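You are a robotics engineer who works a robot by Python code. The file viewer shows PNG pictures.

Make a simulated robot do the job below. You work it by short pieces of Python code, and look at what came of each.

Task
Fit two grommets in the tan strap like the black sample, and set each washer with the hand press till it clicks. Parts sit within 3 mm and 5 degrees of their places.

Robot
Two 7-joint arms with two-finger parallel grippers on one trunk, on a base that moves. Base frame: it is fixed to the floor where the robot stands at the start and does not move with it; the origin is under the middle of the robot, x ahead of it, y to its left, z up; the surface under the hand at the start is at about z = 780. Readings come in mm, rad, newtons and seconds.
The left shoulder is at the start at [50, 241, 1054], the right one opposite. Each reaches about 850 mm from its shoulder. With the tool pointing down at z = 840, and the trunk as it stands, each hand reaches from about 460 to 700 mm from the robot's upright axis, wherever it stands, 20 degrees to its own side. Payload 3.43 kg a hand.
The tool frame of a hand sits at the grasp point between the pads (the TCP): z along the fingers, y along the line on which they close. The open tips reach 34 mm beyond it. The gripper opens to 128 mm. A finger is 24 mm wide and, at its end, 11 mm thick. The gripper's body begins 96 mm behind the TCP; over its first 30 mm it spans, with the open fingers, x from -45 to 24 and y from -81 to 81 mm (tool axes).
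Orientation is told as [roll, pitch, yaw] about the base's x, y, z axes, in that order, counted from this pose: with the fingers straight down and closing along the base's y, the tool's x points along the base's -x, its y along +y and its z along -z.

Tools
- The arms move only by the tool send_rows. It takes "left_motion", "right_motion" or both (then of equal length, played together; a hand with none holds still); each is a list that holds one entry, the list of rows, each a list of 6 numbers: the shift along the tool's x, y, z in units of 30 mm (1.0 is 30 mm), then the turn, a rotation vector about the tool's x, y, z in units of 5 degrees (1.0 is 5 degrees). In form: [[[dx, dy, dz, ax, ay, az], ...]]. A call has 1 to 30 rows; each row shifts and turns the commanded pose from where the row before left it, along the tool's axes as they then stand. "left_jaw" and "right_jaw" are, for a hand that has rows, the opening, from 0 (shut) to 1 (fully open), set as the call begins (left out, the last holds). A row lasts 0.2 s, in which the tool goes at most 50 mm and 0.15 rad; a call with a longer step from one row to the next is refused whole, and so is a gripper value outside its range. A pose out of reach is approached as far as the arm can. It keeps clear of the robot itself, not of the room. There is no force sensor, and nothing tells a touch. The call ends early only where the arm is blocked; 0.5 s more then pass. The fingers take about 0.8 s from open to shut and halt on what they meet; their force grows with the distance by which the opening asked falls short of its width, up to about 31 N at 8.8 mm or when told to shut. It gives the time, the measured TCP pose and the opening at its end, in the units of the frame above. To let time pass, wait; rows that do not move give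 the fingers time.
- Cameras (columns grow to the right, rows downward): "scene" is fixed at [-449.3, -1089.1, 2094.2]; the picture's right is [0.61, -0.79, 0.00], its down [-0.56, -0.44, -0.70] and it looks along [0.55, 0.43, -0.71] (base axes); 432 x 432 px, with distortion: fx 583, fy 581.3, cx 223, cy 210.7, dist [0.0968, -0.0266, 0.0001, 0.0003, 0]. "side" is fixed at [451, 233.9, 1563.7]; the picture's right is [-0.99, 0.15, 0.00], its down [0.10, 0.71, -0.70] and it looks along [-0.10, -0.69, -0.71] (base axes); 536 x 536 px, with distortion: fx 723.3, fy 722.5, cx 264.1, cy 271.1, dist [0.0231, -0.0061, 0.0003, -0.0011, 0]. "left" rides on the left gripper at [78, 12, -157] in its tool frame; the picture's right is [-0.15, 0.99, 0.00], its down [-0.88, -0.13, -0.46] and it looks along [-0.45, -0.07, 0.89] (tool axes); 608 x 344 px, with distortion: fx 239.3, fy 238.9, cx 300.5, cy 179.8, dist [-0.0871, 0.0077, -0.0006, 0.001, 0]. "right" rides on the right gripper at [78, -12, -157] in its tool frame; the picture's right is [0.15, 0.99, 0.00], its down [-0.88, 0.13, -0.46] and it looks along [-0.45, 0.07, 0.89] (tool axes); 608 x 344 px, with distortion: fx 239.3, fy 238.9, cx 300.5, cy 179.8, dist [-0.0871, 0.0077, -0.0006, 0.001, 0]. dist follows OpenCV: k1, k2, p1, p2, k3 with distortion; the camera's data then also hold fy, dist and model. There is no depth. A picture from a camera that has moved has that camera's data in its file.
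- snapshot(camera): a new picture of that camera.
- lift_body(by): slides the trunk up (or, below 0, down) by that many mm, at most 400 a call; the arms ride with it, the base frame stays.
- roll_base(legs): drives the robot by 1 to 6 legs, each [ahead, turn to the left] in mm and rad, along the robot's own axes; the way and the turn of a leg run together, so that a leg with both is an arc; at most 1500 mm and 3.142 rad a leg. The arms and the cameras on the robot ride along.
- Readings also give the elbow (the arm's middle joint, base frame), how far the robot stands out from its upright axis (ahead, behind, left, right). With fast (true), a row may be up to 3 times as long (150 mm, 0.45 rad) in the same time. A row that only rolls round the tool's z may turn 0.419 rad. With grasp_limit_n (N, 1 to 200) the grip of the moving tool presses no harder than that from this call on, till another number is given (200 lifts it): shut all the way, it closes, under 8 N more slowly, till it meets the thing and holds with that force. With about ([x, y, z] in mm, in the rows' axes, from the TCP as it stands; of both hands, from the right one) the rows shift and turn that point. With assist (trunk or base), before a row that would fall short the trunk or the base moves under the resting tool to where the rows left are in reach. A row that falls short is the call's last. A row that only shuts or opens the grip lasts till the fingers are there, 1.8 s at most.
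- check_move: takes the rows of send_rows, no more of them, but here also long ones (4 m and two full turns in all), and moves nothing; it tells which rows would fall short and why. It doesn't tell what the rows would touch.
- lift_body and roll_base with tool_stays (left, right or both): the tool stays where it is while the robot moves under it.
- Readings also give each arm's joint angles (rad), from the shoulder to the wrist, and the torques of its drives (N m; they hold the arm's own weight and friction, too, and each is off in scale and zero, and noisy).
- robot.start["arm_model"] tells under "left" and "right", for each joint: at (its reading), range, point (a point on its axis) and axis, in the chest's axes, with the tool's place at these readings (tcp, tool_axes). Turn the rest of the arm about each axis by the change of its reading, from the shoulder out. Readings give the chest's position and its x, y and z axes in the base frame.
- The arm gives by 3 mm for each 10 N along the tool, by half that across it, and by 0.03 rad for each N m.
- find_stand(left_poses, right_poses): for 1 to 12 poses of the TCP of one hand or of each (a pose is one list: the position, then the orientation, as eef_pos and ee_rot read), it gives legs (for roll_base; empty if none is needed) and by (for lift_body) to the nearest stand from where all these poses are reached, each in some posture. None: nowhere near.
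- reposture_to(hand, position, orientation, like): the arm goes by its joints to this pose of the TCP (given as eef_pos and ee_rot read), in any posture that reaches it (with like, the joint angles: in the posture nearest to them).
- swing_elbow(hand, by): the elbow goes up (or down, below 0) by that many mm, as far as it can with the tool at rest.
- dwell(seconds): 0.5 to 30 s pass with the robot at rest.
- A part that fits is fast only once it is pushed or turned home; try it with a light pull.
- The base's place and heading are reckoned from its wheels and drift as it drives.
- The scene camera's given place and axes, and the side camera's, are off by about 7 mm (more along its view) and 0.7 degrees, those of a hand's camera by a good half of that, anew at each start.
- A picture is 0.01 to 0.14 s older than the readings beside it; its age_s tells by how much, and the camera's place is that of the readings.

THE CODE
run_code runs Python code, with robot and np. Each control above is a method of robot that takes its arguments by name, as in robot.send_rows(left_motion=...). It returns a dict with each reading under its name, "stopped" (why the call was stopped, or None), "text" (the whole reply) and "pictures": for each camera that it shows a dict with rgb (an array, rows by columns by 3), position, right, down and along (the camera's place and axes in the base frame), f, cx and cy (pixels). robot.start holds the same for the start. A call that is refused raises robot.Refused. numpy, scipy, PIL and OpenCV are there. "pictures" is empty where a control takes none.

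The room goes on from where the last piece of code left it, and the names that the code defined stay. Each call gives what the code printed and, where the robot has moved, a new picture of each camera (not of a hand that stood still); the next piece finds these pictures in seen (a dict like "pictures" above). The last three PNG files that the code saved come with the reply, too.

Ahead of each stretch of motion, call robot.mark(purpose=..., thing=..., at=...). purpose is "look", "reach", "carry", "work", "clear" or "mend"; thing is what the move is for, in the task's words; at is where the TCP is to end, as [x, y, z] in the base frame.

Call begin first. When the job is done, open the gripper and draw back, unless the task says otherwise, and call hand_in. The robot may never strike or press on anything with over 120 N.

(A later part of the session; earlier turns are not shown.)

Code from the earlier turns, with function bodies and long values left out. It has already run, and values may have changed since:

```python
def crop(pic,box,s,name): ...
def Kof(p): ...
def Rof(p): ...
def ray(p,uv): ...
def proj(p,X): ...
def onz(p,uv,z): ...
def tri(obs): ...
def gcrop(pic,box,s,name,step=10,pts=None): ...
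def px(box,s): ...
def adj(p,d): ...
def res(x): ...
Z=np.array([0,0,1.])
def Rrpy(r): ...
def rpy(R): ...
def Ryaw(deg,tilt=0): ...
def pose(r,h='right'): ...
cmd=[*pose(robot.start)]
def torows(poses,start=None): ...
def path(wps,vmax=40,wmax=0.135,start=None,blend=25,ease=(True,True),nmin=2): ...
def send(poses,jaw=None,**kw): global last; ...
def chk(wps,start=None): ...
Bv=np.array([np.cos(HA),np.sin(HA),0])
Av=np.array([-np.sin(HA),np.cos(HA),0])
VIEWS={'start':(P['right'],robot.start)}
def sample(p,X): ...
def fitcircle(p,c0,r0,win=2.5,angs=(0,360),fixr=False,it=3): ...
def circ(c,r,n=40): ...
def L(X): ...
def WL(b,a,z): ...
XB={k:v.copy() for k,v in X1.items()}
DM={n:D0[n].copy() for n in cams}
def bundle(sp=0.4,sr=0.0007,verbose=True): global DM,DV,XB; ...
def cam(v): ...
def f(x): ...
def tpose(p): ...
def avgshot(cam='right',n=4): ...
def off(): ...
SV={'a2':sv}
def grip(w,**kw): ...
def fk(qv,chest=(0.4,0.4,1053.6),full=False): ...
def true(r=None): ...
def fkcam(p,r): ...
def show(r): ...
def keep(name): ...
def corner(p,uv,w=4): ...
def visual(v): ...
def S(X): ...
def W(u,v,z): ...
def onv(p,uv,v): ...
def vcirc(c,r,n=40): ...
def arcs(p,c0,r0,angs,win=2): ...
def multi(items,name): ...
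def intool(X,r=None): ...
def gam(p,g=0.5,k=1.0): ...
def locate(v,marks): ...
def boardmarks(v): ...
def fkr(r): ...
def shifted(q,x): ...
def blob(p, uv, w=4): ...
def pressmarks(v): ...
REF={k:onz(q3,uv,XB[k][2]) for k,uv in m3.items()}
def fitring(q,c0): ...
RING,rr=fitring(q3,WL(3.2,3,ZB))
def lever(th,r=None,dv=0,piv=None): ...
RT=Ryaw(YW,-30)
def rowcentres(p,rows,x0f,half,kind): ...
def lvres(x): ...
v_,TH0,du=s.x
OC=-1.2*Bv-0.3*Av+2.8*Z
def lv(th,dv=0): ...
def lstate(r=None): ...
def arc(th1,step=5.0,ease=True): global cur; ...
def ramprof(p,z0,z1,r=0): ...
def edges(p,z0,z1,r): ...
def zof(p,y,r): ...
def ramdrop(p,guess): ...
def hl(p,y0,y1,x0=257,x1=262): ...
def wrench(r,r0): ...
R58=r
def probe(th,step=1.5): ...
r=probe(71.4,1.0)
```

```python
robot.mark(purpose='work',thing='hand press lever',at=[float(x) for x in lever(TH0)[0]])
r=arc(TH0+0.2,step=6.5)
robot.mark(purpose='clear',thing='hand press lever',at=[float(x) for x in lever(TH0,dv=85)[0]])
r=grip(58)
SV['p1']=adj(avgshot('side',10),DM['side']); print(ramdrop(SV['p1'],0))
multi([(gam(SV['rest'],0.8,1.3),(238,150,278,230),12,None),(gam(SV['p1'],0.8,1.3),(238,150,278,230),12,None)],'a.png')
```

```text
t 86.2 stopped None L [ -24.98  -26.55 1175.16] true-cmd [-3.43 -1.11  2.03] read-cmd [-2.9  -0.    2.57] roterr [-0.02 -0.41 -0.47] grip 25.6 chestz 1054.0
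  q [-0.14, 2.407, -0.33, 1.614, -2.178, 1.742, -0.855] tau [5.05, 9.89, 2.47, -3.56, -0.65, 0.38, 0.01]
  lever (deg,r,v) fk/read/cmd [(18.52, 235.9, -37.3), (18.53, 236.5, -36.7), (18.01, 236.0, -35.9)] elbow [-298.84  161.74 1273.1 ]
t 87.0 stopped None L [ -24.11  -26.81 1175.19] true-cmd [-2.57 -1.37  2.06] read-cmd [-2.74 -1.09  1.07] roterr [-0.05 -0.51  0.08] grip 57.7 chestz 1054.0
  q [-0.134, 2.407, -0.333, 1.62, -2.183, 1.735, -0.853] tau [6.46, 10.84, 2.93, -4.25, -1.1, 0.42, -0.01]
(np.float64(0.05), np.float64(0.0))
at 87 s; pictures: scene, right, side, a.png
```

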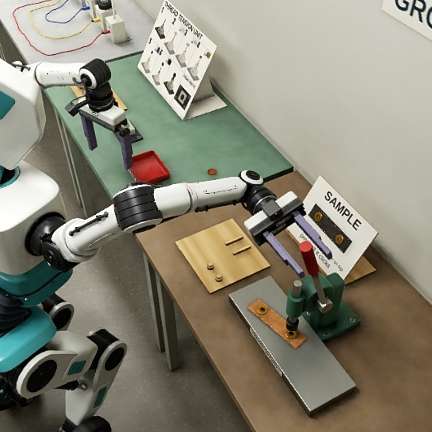

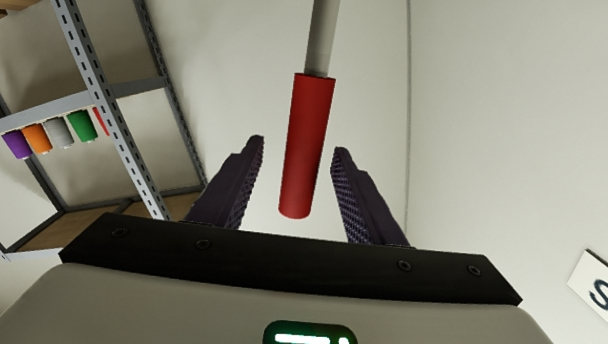

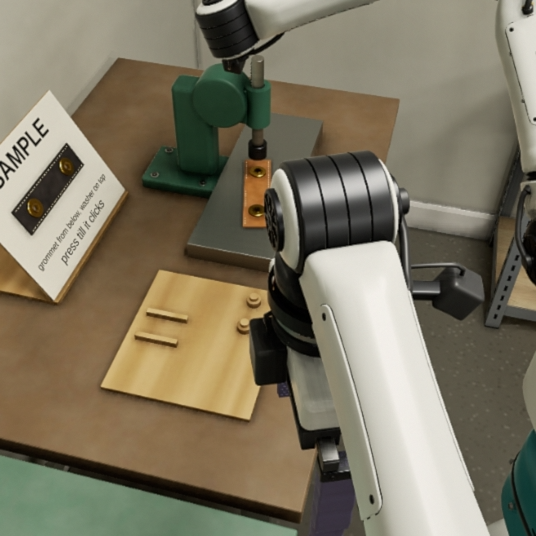

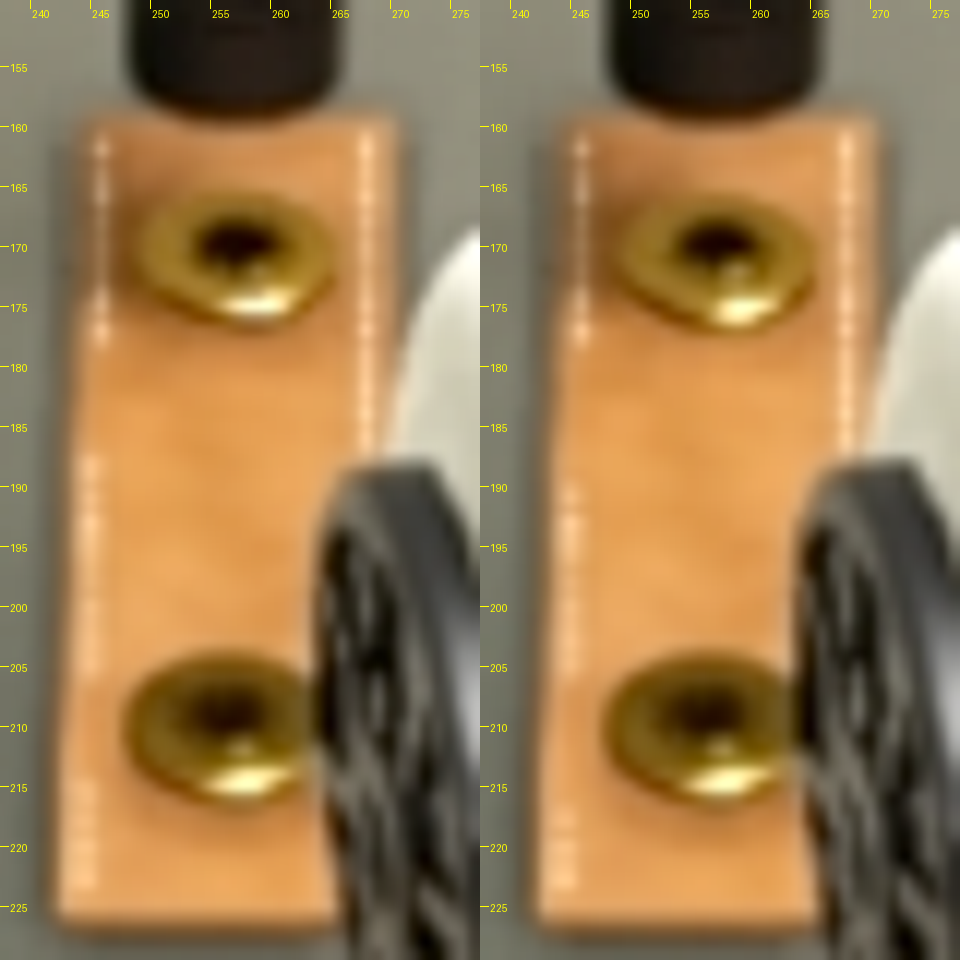

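```python
OCL=OC.copy(); OC=-1.0*Bv-1.2*Av+2.3*Z
robot.mark(purpose='reach',thing='tan strap',at=[float(x) for x in WL(4.3,135.6,845)])
pb,Rb=lever(TH0,dv=80)
r=send(path([(pb-OCL,Rb,22),(WL(4.3,135,880)-OC,RT,32)],blend=22))
q=keep('q1')
multi([(gam(cam('n1'),0.8,1.2),(265,115,325,210),10,None),(gam(q,0.8,1.2),(265,115,325,210),10,None)],'a.png')
for v in('n1','q1'):
    qq=cam(v); print(v,[(k,proj(qq,XB[k]),corner(qq,proj(qq,XB[k]),4)) for k in('A','E','F')])
```

```text
t 90.6 stopped None L [  4.12 135.64 878.96] true-cmd [-1.18 -0.56  1.26] read-cmd [-0.44  1.99  0.8 ] roterr [-0.21  0.02 -0.16] grip 57.7 chestz 1054.2
  q [0.038, 1.957, -0.234, 1.937, -1.744, 1.504, -1.065] tau [5.82, 11.15, 5.25, -2.25, -0.53, 0.29, 0.03]
q1 camgiven-fk [0.63 0.66 0.91]
n1 [('A', array([503.32,  47.29]), array([500.67,  48.78])), ('E', array([440.79,  87.6 ]), array([438.88,  90.48])), ('F', array([284.4 ,  12.79]), array([283.3 ,  15.26]))]
q1 [('A', array([500.69,  50.83]), array([499.84,  53.19])), ('E', array([438.35,  90.89]), array([437.88,  94.19])), ('F', array([282.48,  16.99]), array([282.57,  19.57]))]
at 91 s; pictures: scene, right, side, a.png
```

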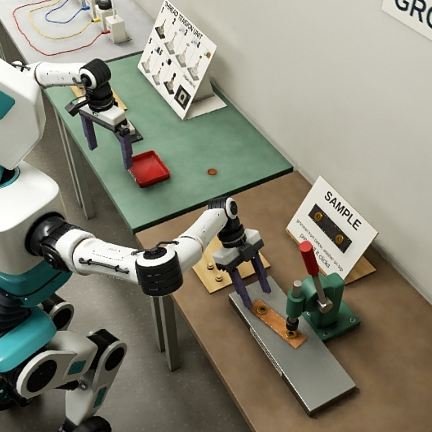

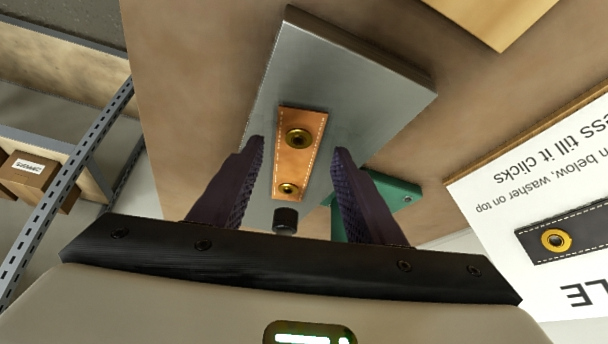

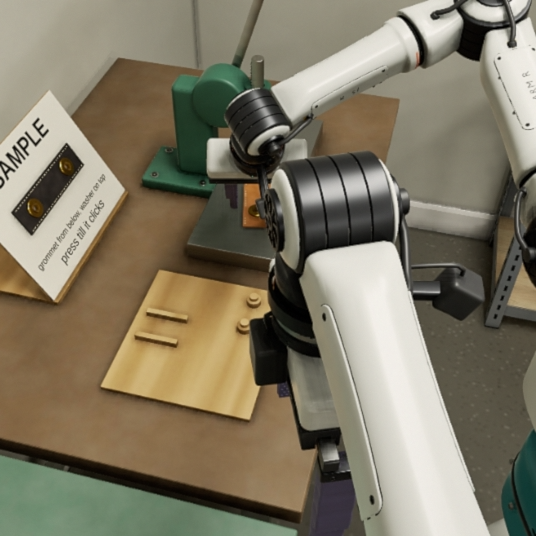

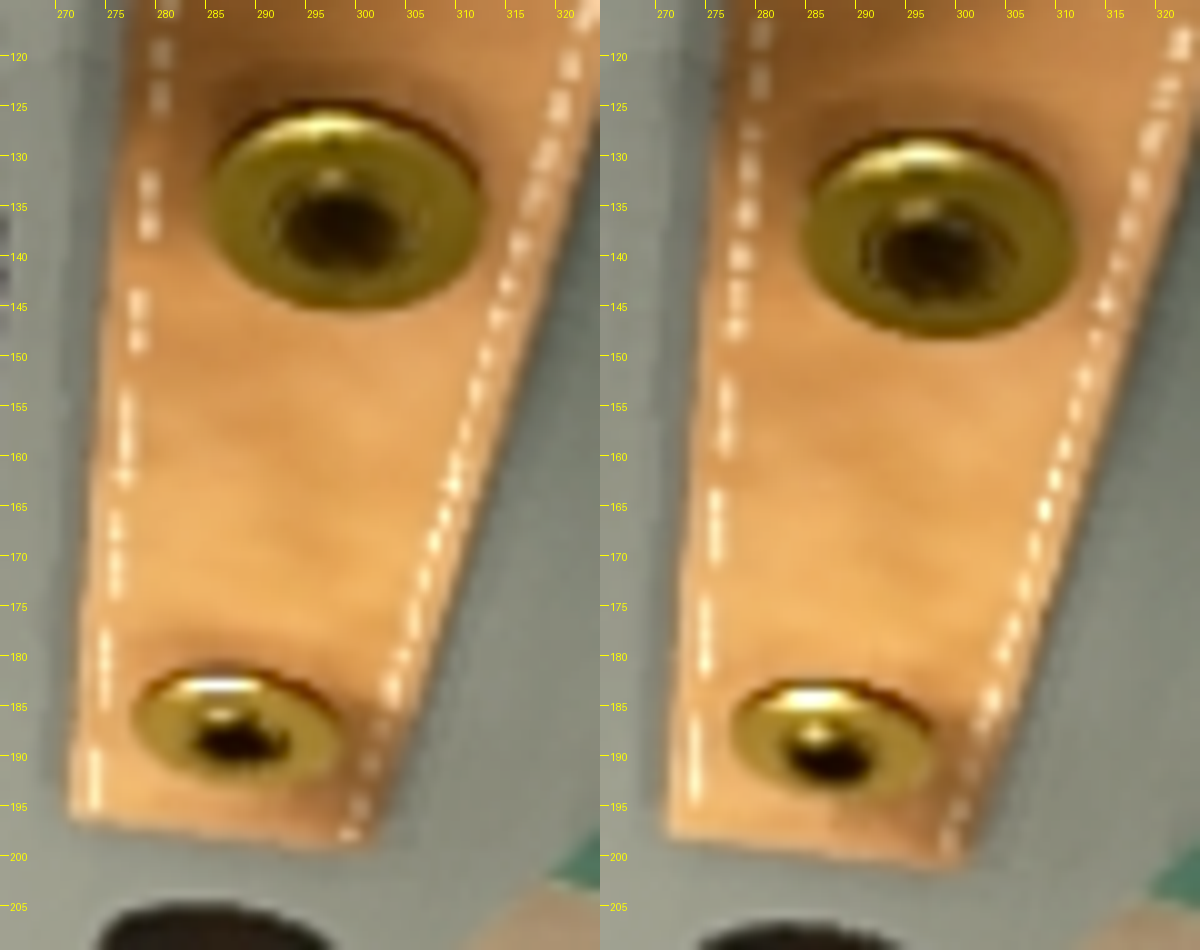

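```python
def stripe(p,k): return corner(p,proj(p,XB[k])+[-0.5,2.4],4)
qq=cam('c1'); REF['F']=onz(cam('k3'),corner(cam('k3'),(273.5,123),3),XB['F'][2])
REF['F']=XB['F']
def loc2(v,wb=None):
    q=cam(v); marks=[(REF[k],corner(q,proj(q,REF[k])+[0,1],4)) for k in('A','E','F') if 5<proj(q,REF[k])[1]<230 and proj(q,REF[k])[0]<600]
    if wb is not None:
        c,rr,e=fitcircle(q,wb,13.7,win=3.0); c,rr,e=fitcircle(q,c,13.7,win=1.5); print('wb seen',L(c),rr,e); marks.append((wb,proj(q,c)))
    x=locate(v,marks); tv=true(VIEWS[v][1])[0]+x[0]*Bv+x[1]*Av+x[2]*Z; print('visual TCP',L(tv)); return shifted(q,x),tv
WB=WL(4.6,103.0,816.8)
qv,tv=loc2('q1',WB); print(L(cmd[0]))
qv0,tv0=loc2('n1',WB)
```

```text
wb seen [  4.69 100.11 816.8 ] 13.832955390065957 0.10181709616437917
q1 shift [-0.34  0.8  -1.76] 0.02084280521610304 res [ 0.12 -0.17 -0.52  0.54 -0.03 -0.08  0.31 -0.06]
visual TCP [  3.78 136.44 877.21]
[  5.3 136.2 877.7]
wb seen [  3.67 100.48 816.8 ] 13.774562995183823 0.1456352027397682
n1 shift [ 0.66  1.24 -0.76] -0.05450759816863287 res [ 0.22  0.03 -0.58  0.31 -0.1  -0.09  0.54 -0.26]
visual TCP [  3.72 134.65 879.53]
at 91 s; pictures: none, as the robot has not moved
```

```python
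tgt=cmd[0]+0.6*Bv-0.5*Av-32.6*Z
r=send(path([(tgt+5*Z,RT,12),(tgt,RT,4)],blend=12))
r=grip(41,grasp_limit_n=8)
q=keep('q2')
qv,tv=loc2('q2')
c,rr,e=fitcircle(qv,WB,13.7,win=2.5); c,rr,e=fitcircle(qv,c,13.7,win=1.5); print('B',L(c),rr,e); WB2=c
gcrop(gam(q,0.8,1.2),(245,110,355,240),8,'a.png',pts=np.r_[proj(qv,circ(c,13.7)),proj(qv,circ(RING+7.5*Z,13.7))])
```

```text
t 92.0 stopped None L [  4.69 135.18 847.16] true-cmd [-1.21 -0.52  2.06] read-cmd [-2.13  0.31  2.1 ] roterr [-0.22 -0.01 -0.13] grip 57.7 chestz 1054.2
  q [-0.026, 1.909, -0.239, 1.939, -1.81, 1.466, -1.021] tau [5.09, 10.64, 5.61, -2.03, -0.5, 0.26, -0.02]
t 93.5 stopped None L [  4.36 135.09 846.58] true-cmd [-1.54 -0.61  1.48] read-cmd [-2.31  0.18  1.9 ] roterr [ 0.15 -0.26 -0.21] grip 43.4 chestz 1054.2
  q [-0.012, 1.909, -0.253, 1.939, -1.806, 1.459, -1.023] tau [5.75, 11.28, 4.97, -1.35, -0.44, 0.32, 0.04]
q2 camgiven-fk [ 0.06 -0.44 -0.49]
q2 shift [-0.09  0.34 -0.93] -0.12740474847218533 res [-0.31 -0.17  0.22  1.18  0.02 -0.13]
visual TCP [  4.27 135.43 845.66]
B [  4.02 102.6  816.8 ] 13.661920582609604 0.1425455784037491
at 94 s; pictures: scene, right, side, a.png
```

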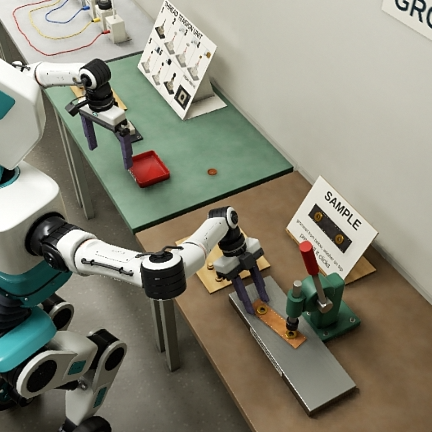

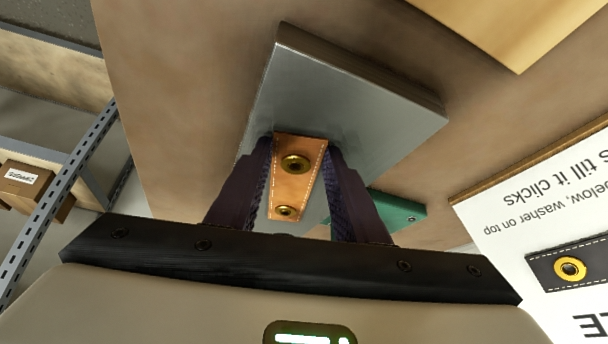

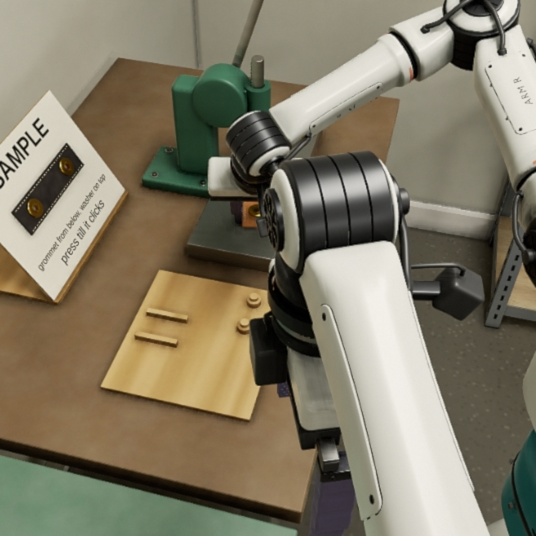

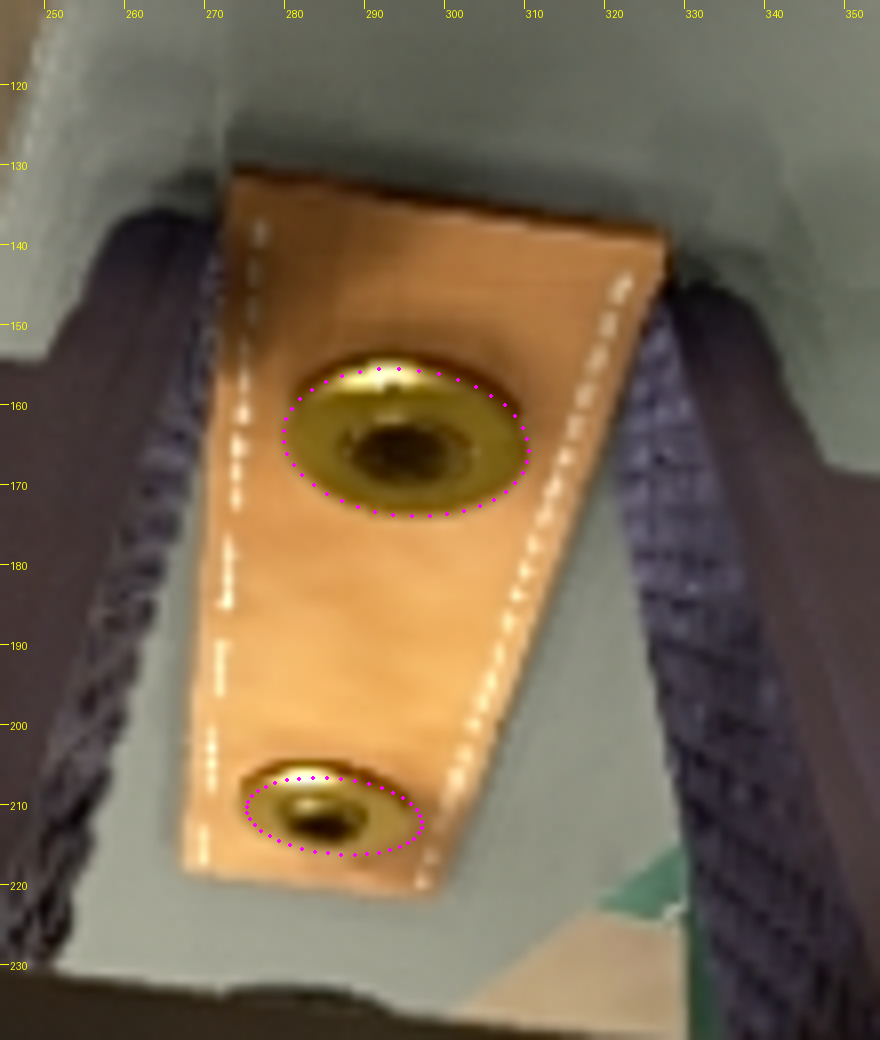

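```python
tgt=cmd[0]-100.0*Av-0.6*Bv
robot.mark(purpose='carry',thing='tan strap',at=[float(x) for x in tgt+OC])
r=send(path([(tgt,RT,10)],blend=30))
q=keep('r1'); crop(q,(0,0,608,344),2,'b.png')
qv,tv=loc2('r1')
c,rr,e=fitcircle(qv,RING+8.2*Z,13.7,win=2.5); c,rr,e=fitcircle(qv,c,13.7,win=1.5); print('B',L(c),rr,e,'ring',L(RING))
gcrop(gam(q,0.8,1.2),(245,110,355,240),8,'a.png',pts=np.r_[proj(qv,circ(RING+8.2*Z,13.7)),proj(qv,circ(RING+40.7*Z,14.5))])
SV['r1']=adj(avgshot('side',10),DM['side']); multi([(gam(SV['rest'],0.8,1.3),(238,120,278,200),12,None),(gam(SV['r1'],0.8,1.3),(238,120,278,200),12,None)],'c.png')
```

```text
t 96.4 stopped None L [  2.8   34.23 847.19] true-cmd [-2.5  -1.47  2.09] read-cmd [-1.53 -0.98  2.2 ] roterr [ 0.21 -0.24 -0.24] grip 43.4 chestz 1054.2
  q [0.131, 1.946, -0.517, 1.684, -1.761, 1.264, -1.309] tau [4.58, 12.88, 5.17, -2.54, -0.64, 0.15, 0.04]
r1 camgiven-fk [ 0.5   0.48 -0.03]
Traceback (most recent call last):
  File "code64", line 9, in loc2
    x=locate(v,marks); tv=true(VIEWS[v][1])[0]+x[0]*Bv+x[1]*Av+x[2]*Z; print('visual TCP',L(tv)); return shifted(q,x),tv
  File "code43", line 8, in locate
    s=least_squares(f,np.zeros(4),loss='soft_l1'); print(v,'shift',s.x[:3],np.degrees(s.x[3]),'res',s.fun[:-4]*0.3); return s.x
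  File "code43", line 7, in f
    return np.r_[(np.atleast_2d(proj(qq,X))-uv).ravel()/0.3,x[:3]/2.0,x[3]/0.003]
                                ~~~~^^^^^^
  File "code2", line 10, in proj
    X=np.atleast_2d(np.array(X,float)); c=(X-p['position'])@Rof(p).T
                                           ~^~~~~~~~~~~~~~
ValueError: operands could not be broadcast together with shapes (1,0) (3,)
at 96 s; pictures: scene, right, side, b.png
```

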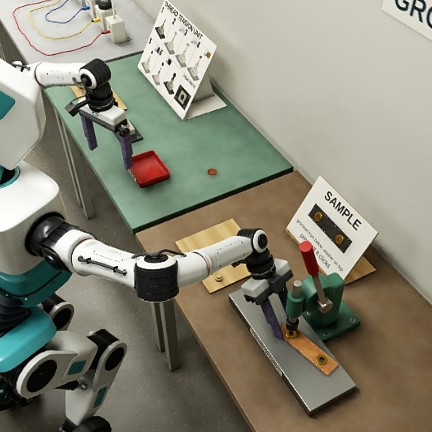

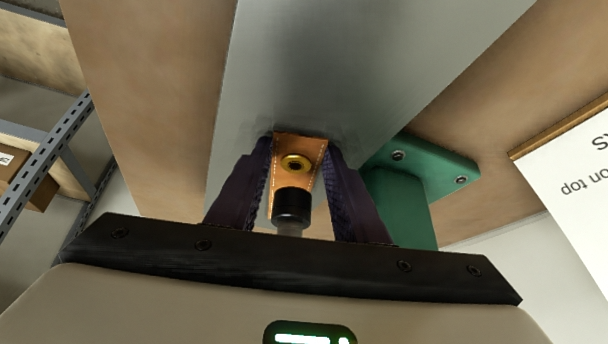

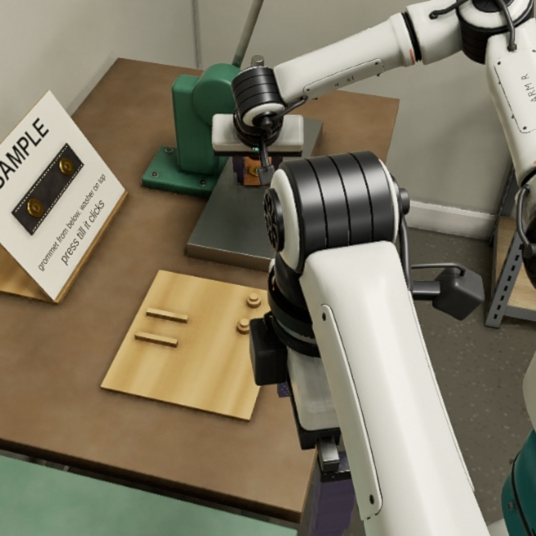

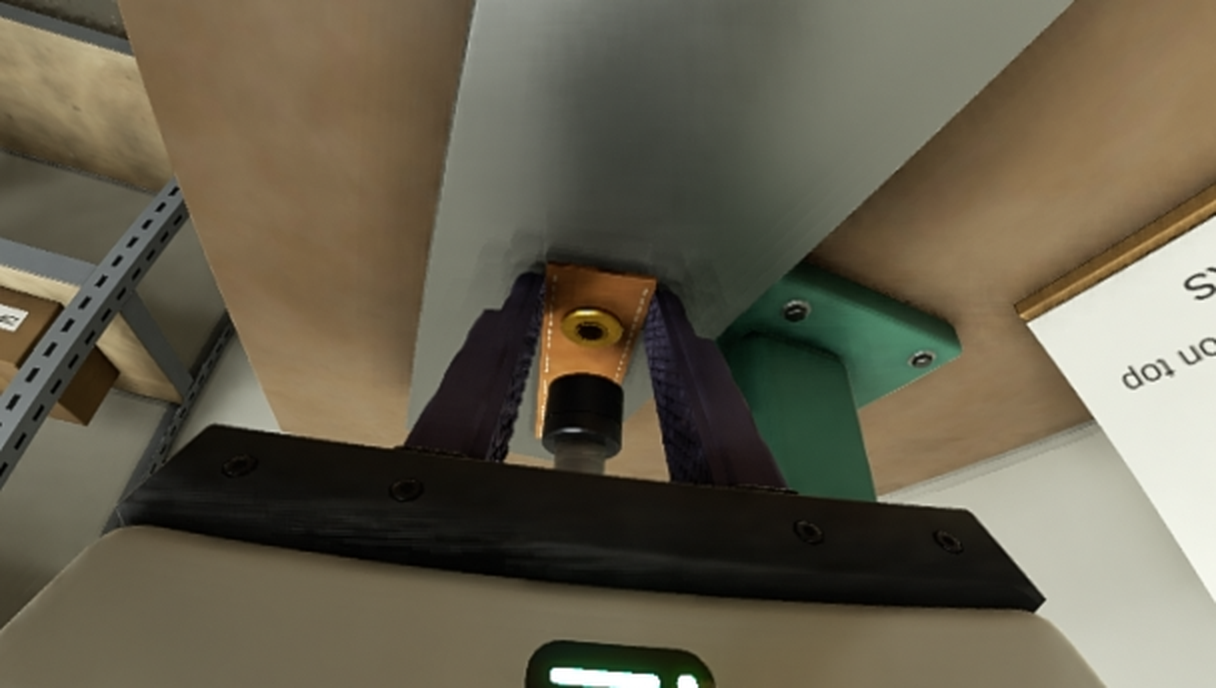

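```python
q=cam('r1')
multi([(cam('e3'),(360,205,390,235),10,None),(cam('e3'),(423,228,453,258),10,None),(q,(383,141,413,171),10,None),(q,(446,165,476,195),10,None)],'b.png')
print(proj(q,[XB['sc_fn'],XB['sc_bn']]),proj(cam('e3'),[XB['sc_fn'],XB['sc_bn']]))
c,rr,e=fitcircle(q,RING+8.2*Z,13.7,win=2.5); c,rr,e=fitcircle(q,c,13.7,win=1.5); print('B',L(c),rr,e,'ring',L(RING))
gcrop(gam(q,0.8,1.2),(255,120,335,240),9,'a.png',pts=np.r_[proj(q,circ(RING+8.2*Z,13.7)),proj(q,circ(RING+40.7*Z,14.5))])
SV['r1']=adj(avgshot('side',10),DM['side']); multi([(gam(SV['rest'],0.8,1.3),(238,145,278,195),14,None),(gam(SV['r1'],0.8,1.3),(238,145,278,195),14,None)],'c.png')
```

```text
[[398.02 154.7 ]
 [462.22 178.8 ]] [[375.52 221.92]
 [438.97 244.88]]
B [  3.03   0.52 816.8 ] 13.777674304301742 0.15331128044718767 ring [  3.39   2.89 808.6 ]
at 96 s; pictures: b.png, a.png, c.png
```

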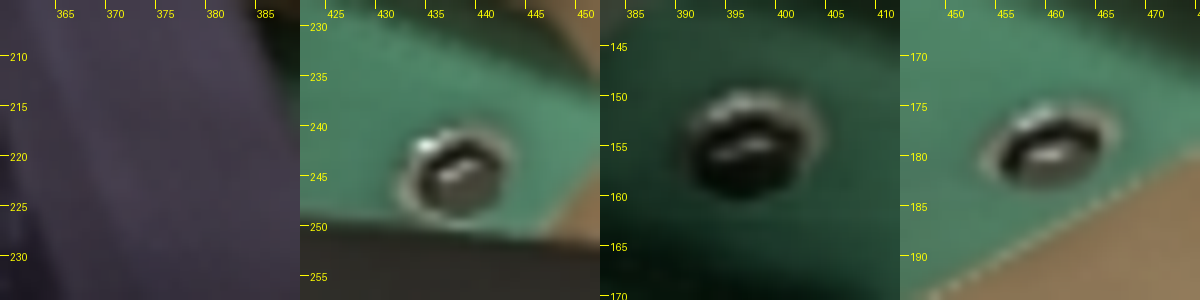

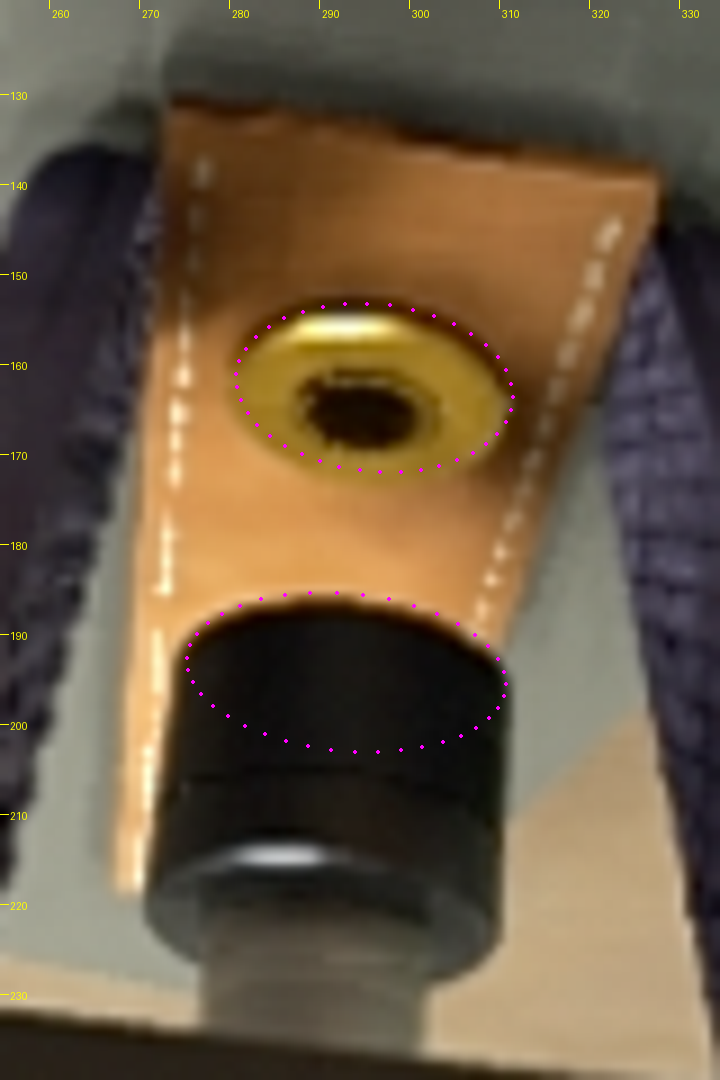

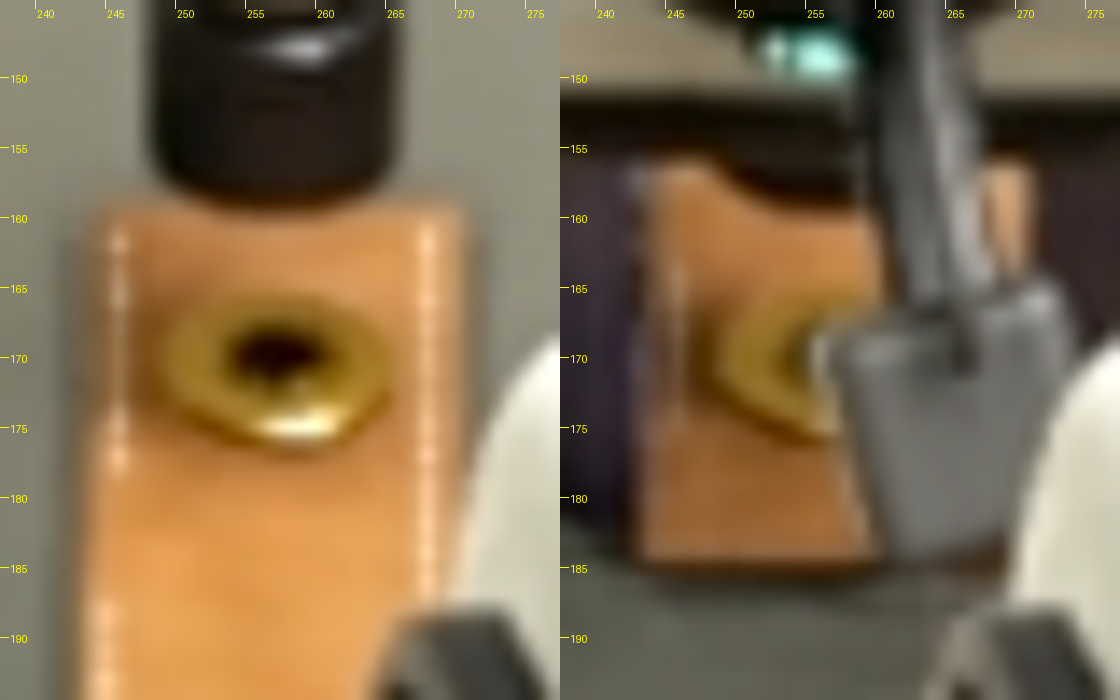

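```python
robot.mark(purpose='clear',thing='tan strap',at=[float(x) for x in WL(3.5,110,890)])
r=grip(58)
q=keep('r2')
robot.mark(purpose='reach',thing='hand press lever',at=[float(x) for x in lever(TH0)[0]])
OCS=OC.copy(); OC=OCL.copy()
r=send(path([(cmd[0]+22*Av+14*Z,RT,14),(WL(3.5,112,895)-OC,RT,28),(*lv(TH0,80),32),(*lv(TH0),16)],blend=22))
q=keep('s1'); cur=TH0; lstate()
multi([(cam('o2'),(230,60,370,245),4,None),(q,(230,60,370,245),4,None)],'a.png')
SV['s1']=adj(avgshot('side',12),DM['side']); multi([(gam(SV['rest'],0.8,1.3),(238,120,278,200),12,None),(gam(SV['s1'],0.8,1.3),(238,120,278,200),12,None)],'c.png')
```

```text
t 97.2 stopped None L [  2.8   34.23 847.19] true-cmd [-2.5  -1.47  2.09] read-cmd [-1.42 -1.06  2.2 ] roterr [ 0.21 -0.24 -0.24] grip 58.5 chestz 1054.2
  q [0.131, 1.946, -0.517, 1.684, -1.761, 1.264, -1.309] tau [4.62, 13.24, 5.02, -2.32, -0.51, 0.2, 0.04]
r2 camgiven-fk [ 0.62  0.4  -0.03]
t 101.5 stopped None L [ -23.71  -28.16 1175.46] true-cmd [-2.92 -2.52  2.07] read-cmd [-2.78 -2.3   2.32] roterr [ 0.02 -0.23 -0.13] grip 58.5 chestz 1054.1
  q [-0.133, 2.391, -0.321, 1.611, -2.199, 1.747, -0.873] tau [6.52, 10.9, 2.99, -4.29, -1.07, 0.39, 0.0]
s1 camgiven-fk [ 0.34 -0.46 -0.38]
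  lever (deg,r,v) fk/read/cmd [(18.12, 235.6, -38.5), (18.19, 236.0, -38.9), (17.81, 236.0, -35.9)] elbow [-299.58  157.17 1272.4 ]
at 102 s; pictures: scene, right, side, a.png, c.png
```

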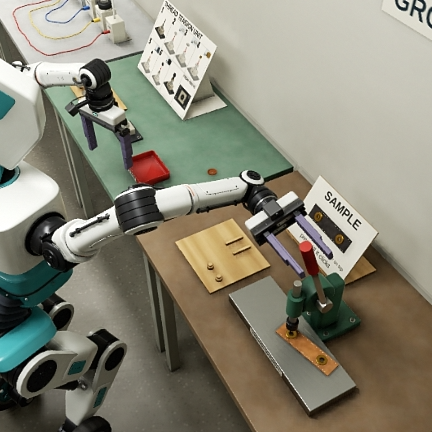

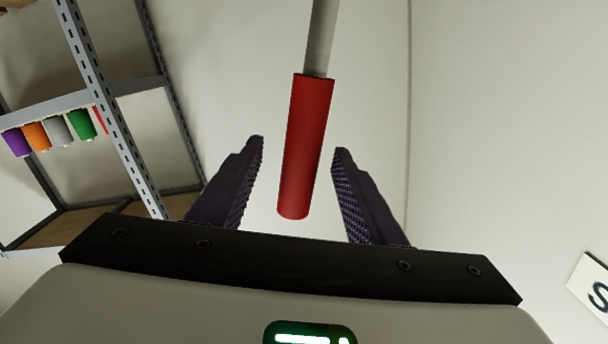

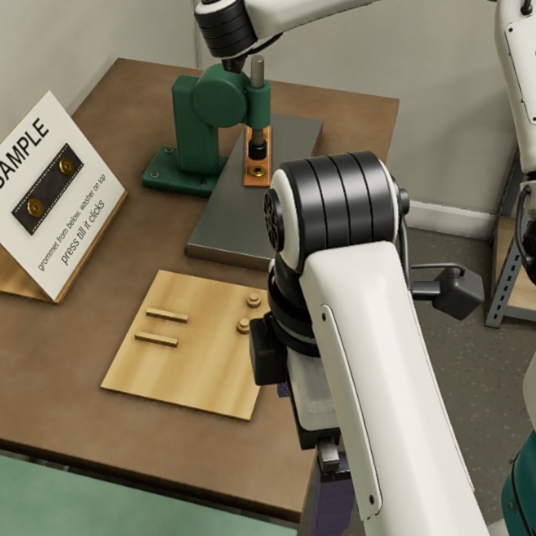

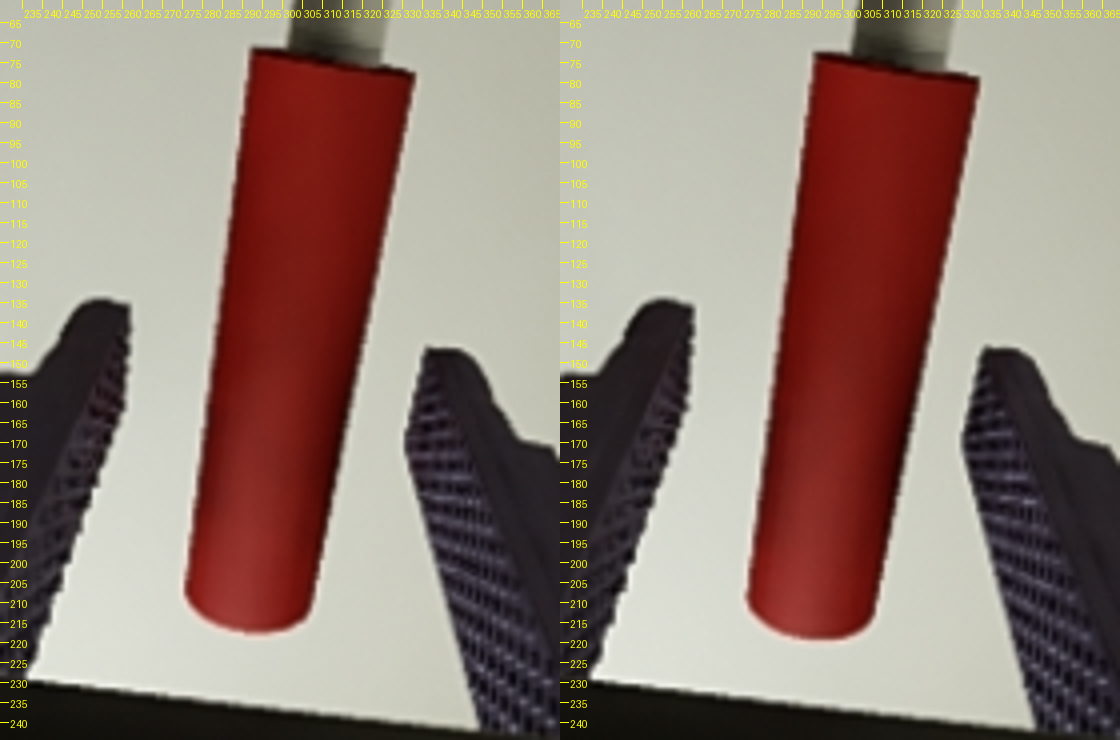

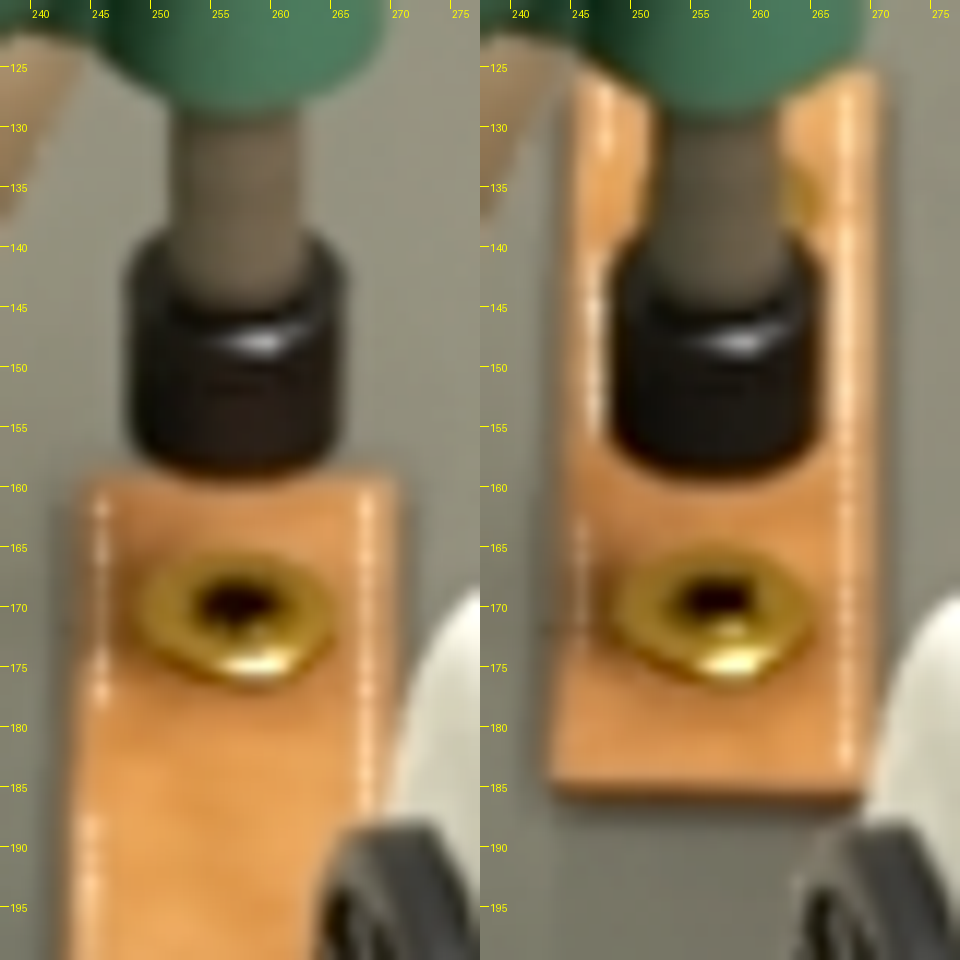

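```python
r=grip(0,grasp_limit_n=200)
robot.mark(purpose='work',thing='hand press lever',at=[float(x) for x in lever(68.3)[0]])
ths=[19.5,23,28,34,40,46,51.5,56,59.5,62,63.6,64.8,65.9,67,68,69,69.9,70.7,71.2,71.2]
r=send([lv(a) for a in ths]); cur=71.2; lstate()
p=adj(avgshot('side',8),DM['side']); SV['B71']=p; print('ram drop',ramdrop(p,31),'force',wrench(r,R58))
multi([(gam(SV[k],0.7,1.3),(240,145,275,195),12,None) for k in (71.4,'B71')],'a.png')
```

```text
t 102.7 stopped None L [ -23.12  -27.95 1174.9 ] true-cmd [-2.33 -2.31  1.51] read-cmd [-2.38 -2.24  2.22] roterr [ 0.11 -0.16  0.04] grip 25.6 chestz 1054.2
  q [-0.133, 2.391, -0.321, 1.613, -2.199, 1.745, -0.873] tau [5.78, 11.14, 2.87, -4.48, -0.83, 0.55, 0.02]
t 106.8 stopped None L [-163.98    8.36 1037.51] true-cmd [ 2.87 -5.13 12.75] read-cmd [ 4.29 -3.83 14.15] roterr [-0.56  1.15  0.72] grip 26.2 chestz 1053.7
  q [0.106, 2.354, -0.81, 2.251, -2.323, 1.873, 0.607] tau [0.9, -2.04, -2.96, 5.11, 6.63, -1.65, 1.01]
  lever (deg,r,v) fk/read/cmd [(68.49, 234.6, -39.5), (68.12, 234.5, -38.5), (71.2, 236.0, -35.9)] elbow [-344.08  122.77 1265.3 ]
ram drop (np.float64(32.85), np.float64(33.6)) force 31.6
at 107 s; pictures: scene, right, side, a.png
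```

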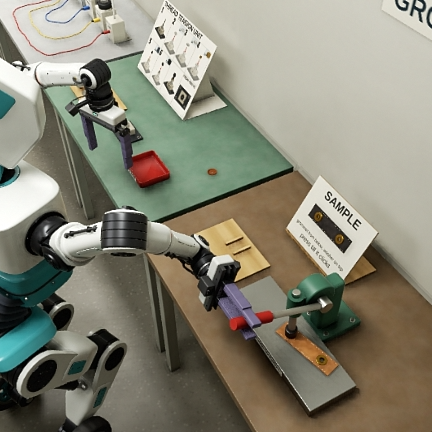

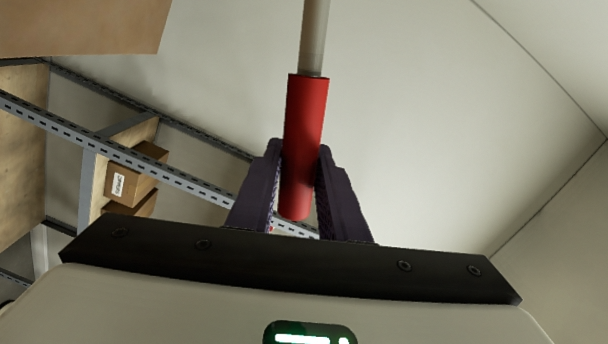

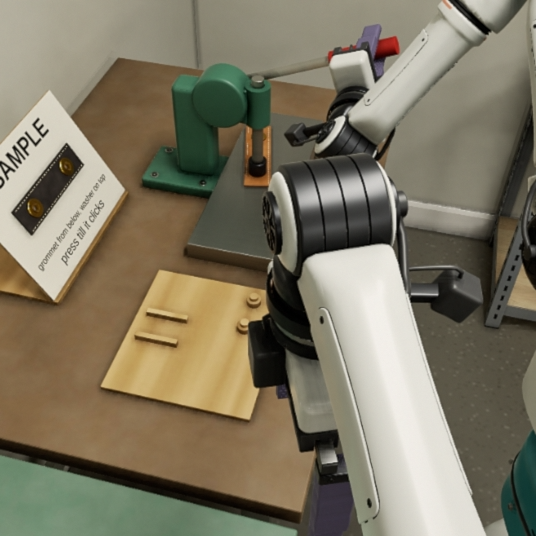

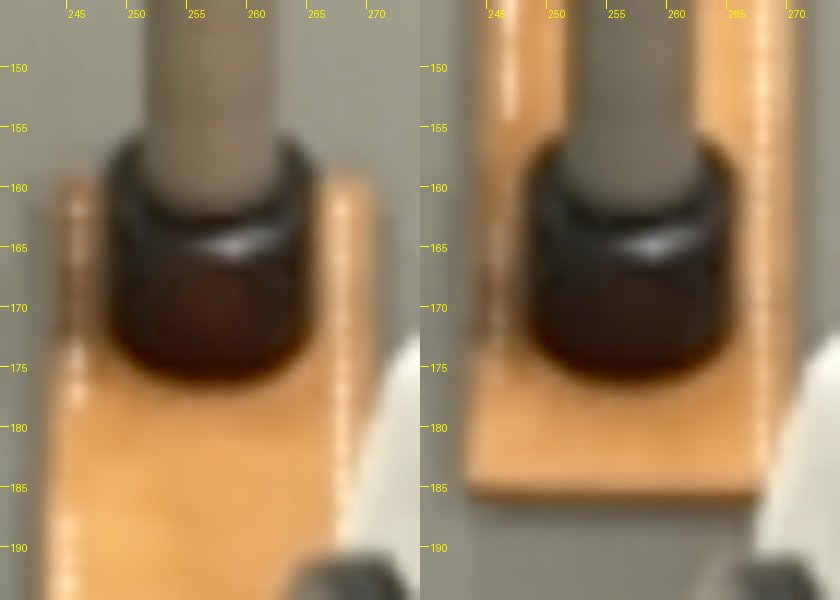

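```python
robot.mark(purpose='work',thing='hand press lever',at=[float(x) for x in lever(TH0)[0]])
r=arc(TH0,step=6.5)
robot.mark(purpose='clear',thing='hand press lever',at=[float(x) for x in lever(TH0,dv=80)[0]])
r=grip(58)
SV['p2']=adj(avgshot('side',12),DM['side']); print(ramdrop(SV['p2'],0))
multi([(gam(SV[k],0.8,1.3),(243,158,273,190),10,None) for k in('rest','p1','s1','p2')],'a.png')
def cy(p):
    I=p['rgb'][172:179,254:262].astype(float).mean(2); w=np.clip(I-150,0,None).sum(1); return round(float((w*np.arange(172,179)).sum()/w.sum()),2)
print({k:cy(SV[k]) for k in('rest','p1','s1','p2')})
```

```text
t 109.9 stopped None L [ -22.92  -27.34 1175.84] true-cmd [-2.13 -1.69  2.46] read-cmd [-2.33 -1.22  2.72] roterr [ 0.11 -0.22 -0.31] grip 26.0 chestz 1054.2
  q [-0.152, 2.421, -0.337, 1.606, -2.162, 1.724, -0.857] tau [6.43, 10.45, 2.51, -4.63, -0.87, 0.58, 0.1]
  lever (deg,r,v) fk/read/cmd [(17.96, 235.8, -37.5), (18.12, 236.3, -37.7), (17.81, 236.0, -35.9)] elbow [-296.77  167.54 1276.  ]
t 110.6 stopped None L [ -23.46  -27.73 1175.65] true-cmd [-2.67 -2.09  2.27] read-cmd [-2.25 -1.11  2.72] roterr [ 0.14 -0.04 -0.4 ] grip 57.7 chestz 1054.2
  q [-0.152, 2.421, -0.339, 1.606, -2.162, 1.724, -0.859] tau [6.73, 10.7, 2.84, -4.32, -1.05, 0.47, 0.02]
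(np.float64(0.05), np.float64(0.0))
{'rest': 175.0, 'p1': 175.12, 's1': 174.85, 'p2': 175.0}
at 111 s; pictures: scene, right, side, a.png
```

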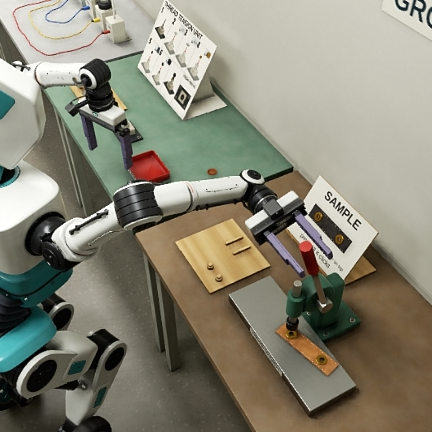

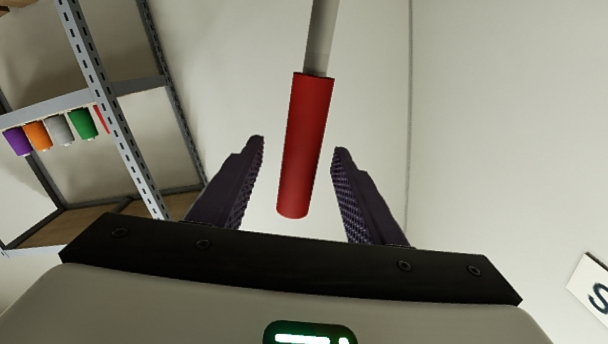

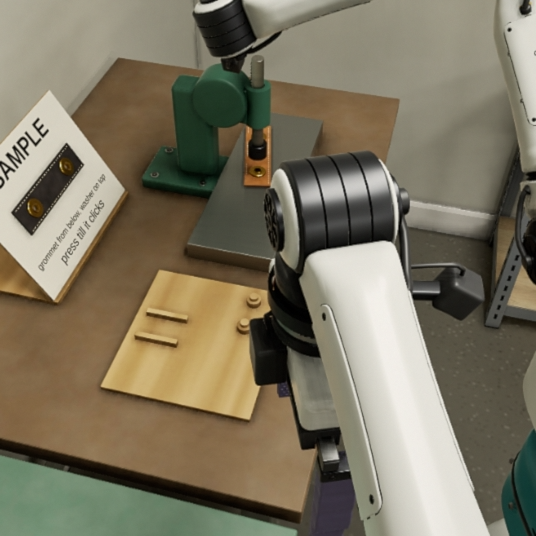

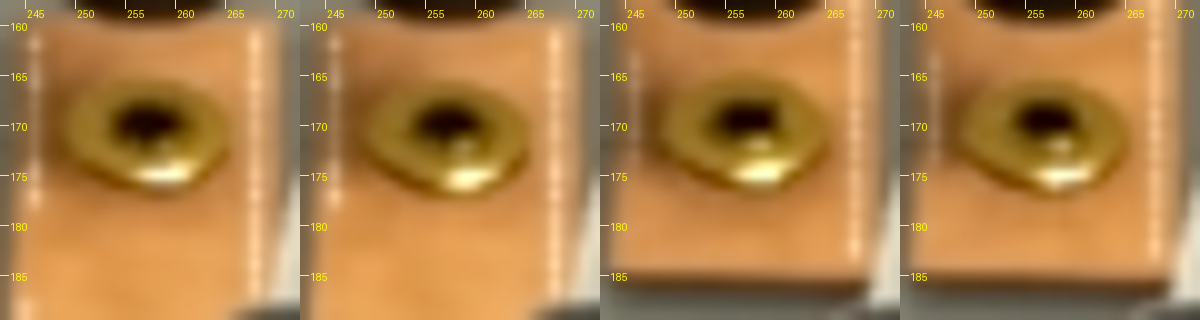

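```python
OC=OCS.copy()
pg=WL(5.0,36.0,844.8)
robot.mark(purpose='reach',thing='tan strap',at=[float(x) for x in pg+OC])
pb,Rb=lever(TH0,dv=80)
r=send(path([(pb-OCL,Rb,22),(WL(5,112,895),RT,32),(pg+22*Av+14*Z,RT,20),(pg,RT,8)],blend=20))
q=keep('t1')
multi([(gam(cam('r2'),0.8,1.2),(255,120,335,210),7.5,None),(gam(q,0.8,1.2),(255,120,335,210),7.5,None)],'a.png')
```

```text
t 115.1 stopped None L [  2.88  34.43 846.18] true-cmd [-2.12 -1.57  1.38] read-cmd [-1.37 -0.99  1.7 ] roterr [ 0.3  -0.17 -0.02] grip 57.7 chestz 1053.8
  q [0.164, 1.925, -0.527, 1.684, -1.78, 1.286, -1.318] tau [5.33, 13.52, 4.88, -2.26, -0.44, 0.11, 0.05]
t1 camgiven-fk [ 1.08 -0.41 -0.23]
at 115 s; pictures: scene, right, side, a.png
```

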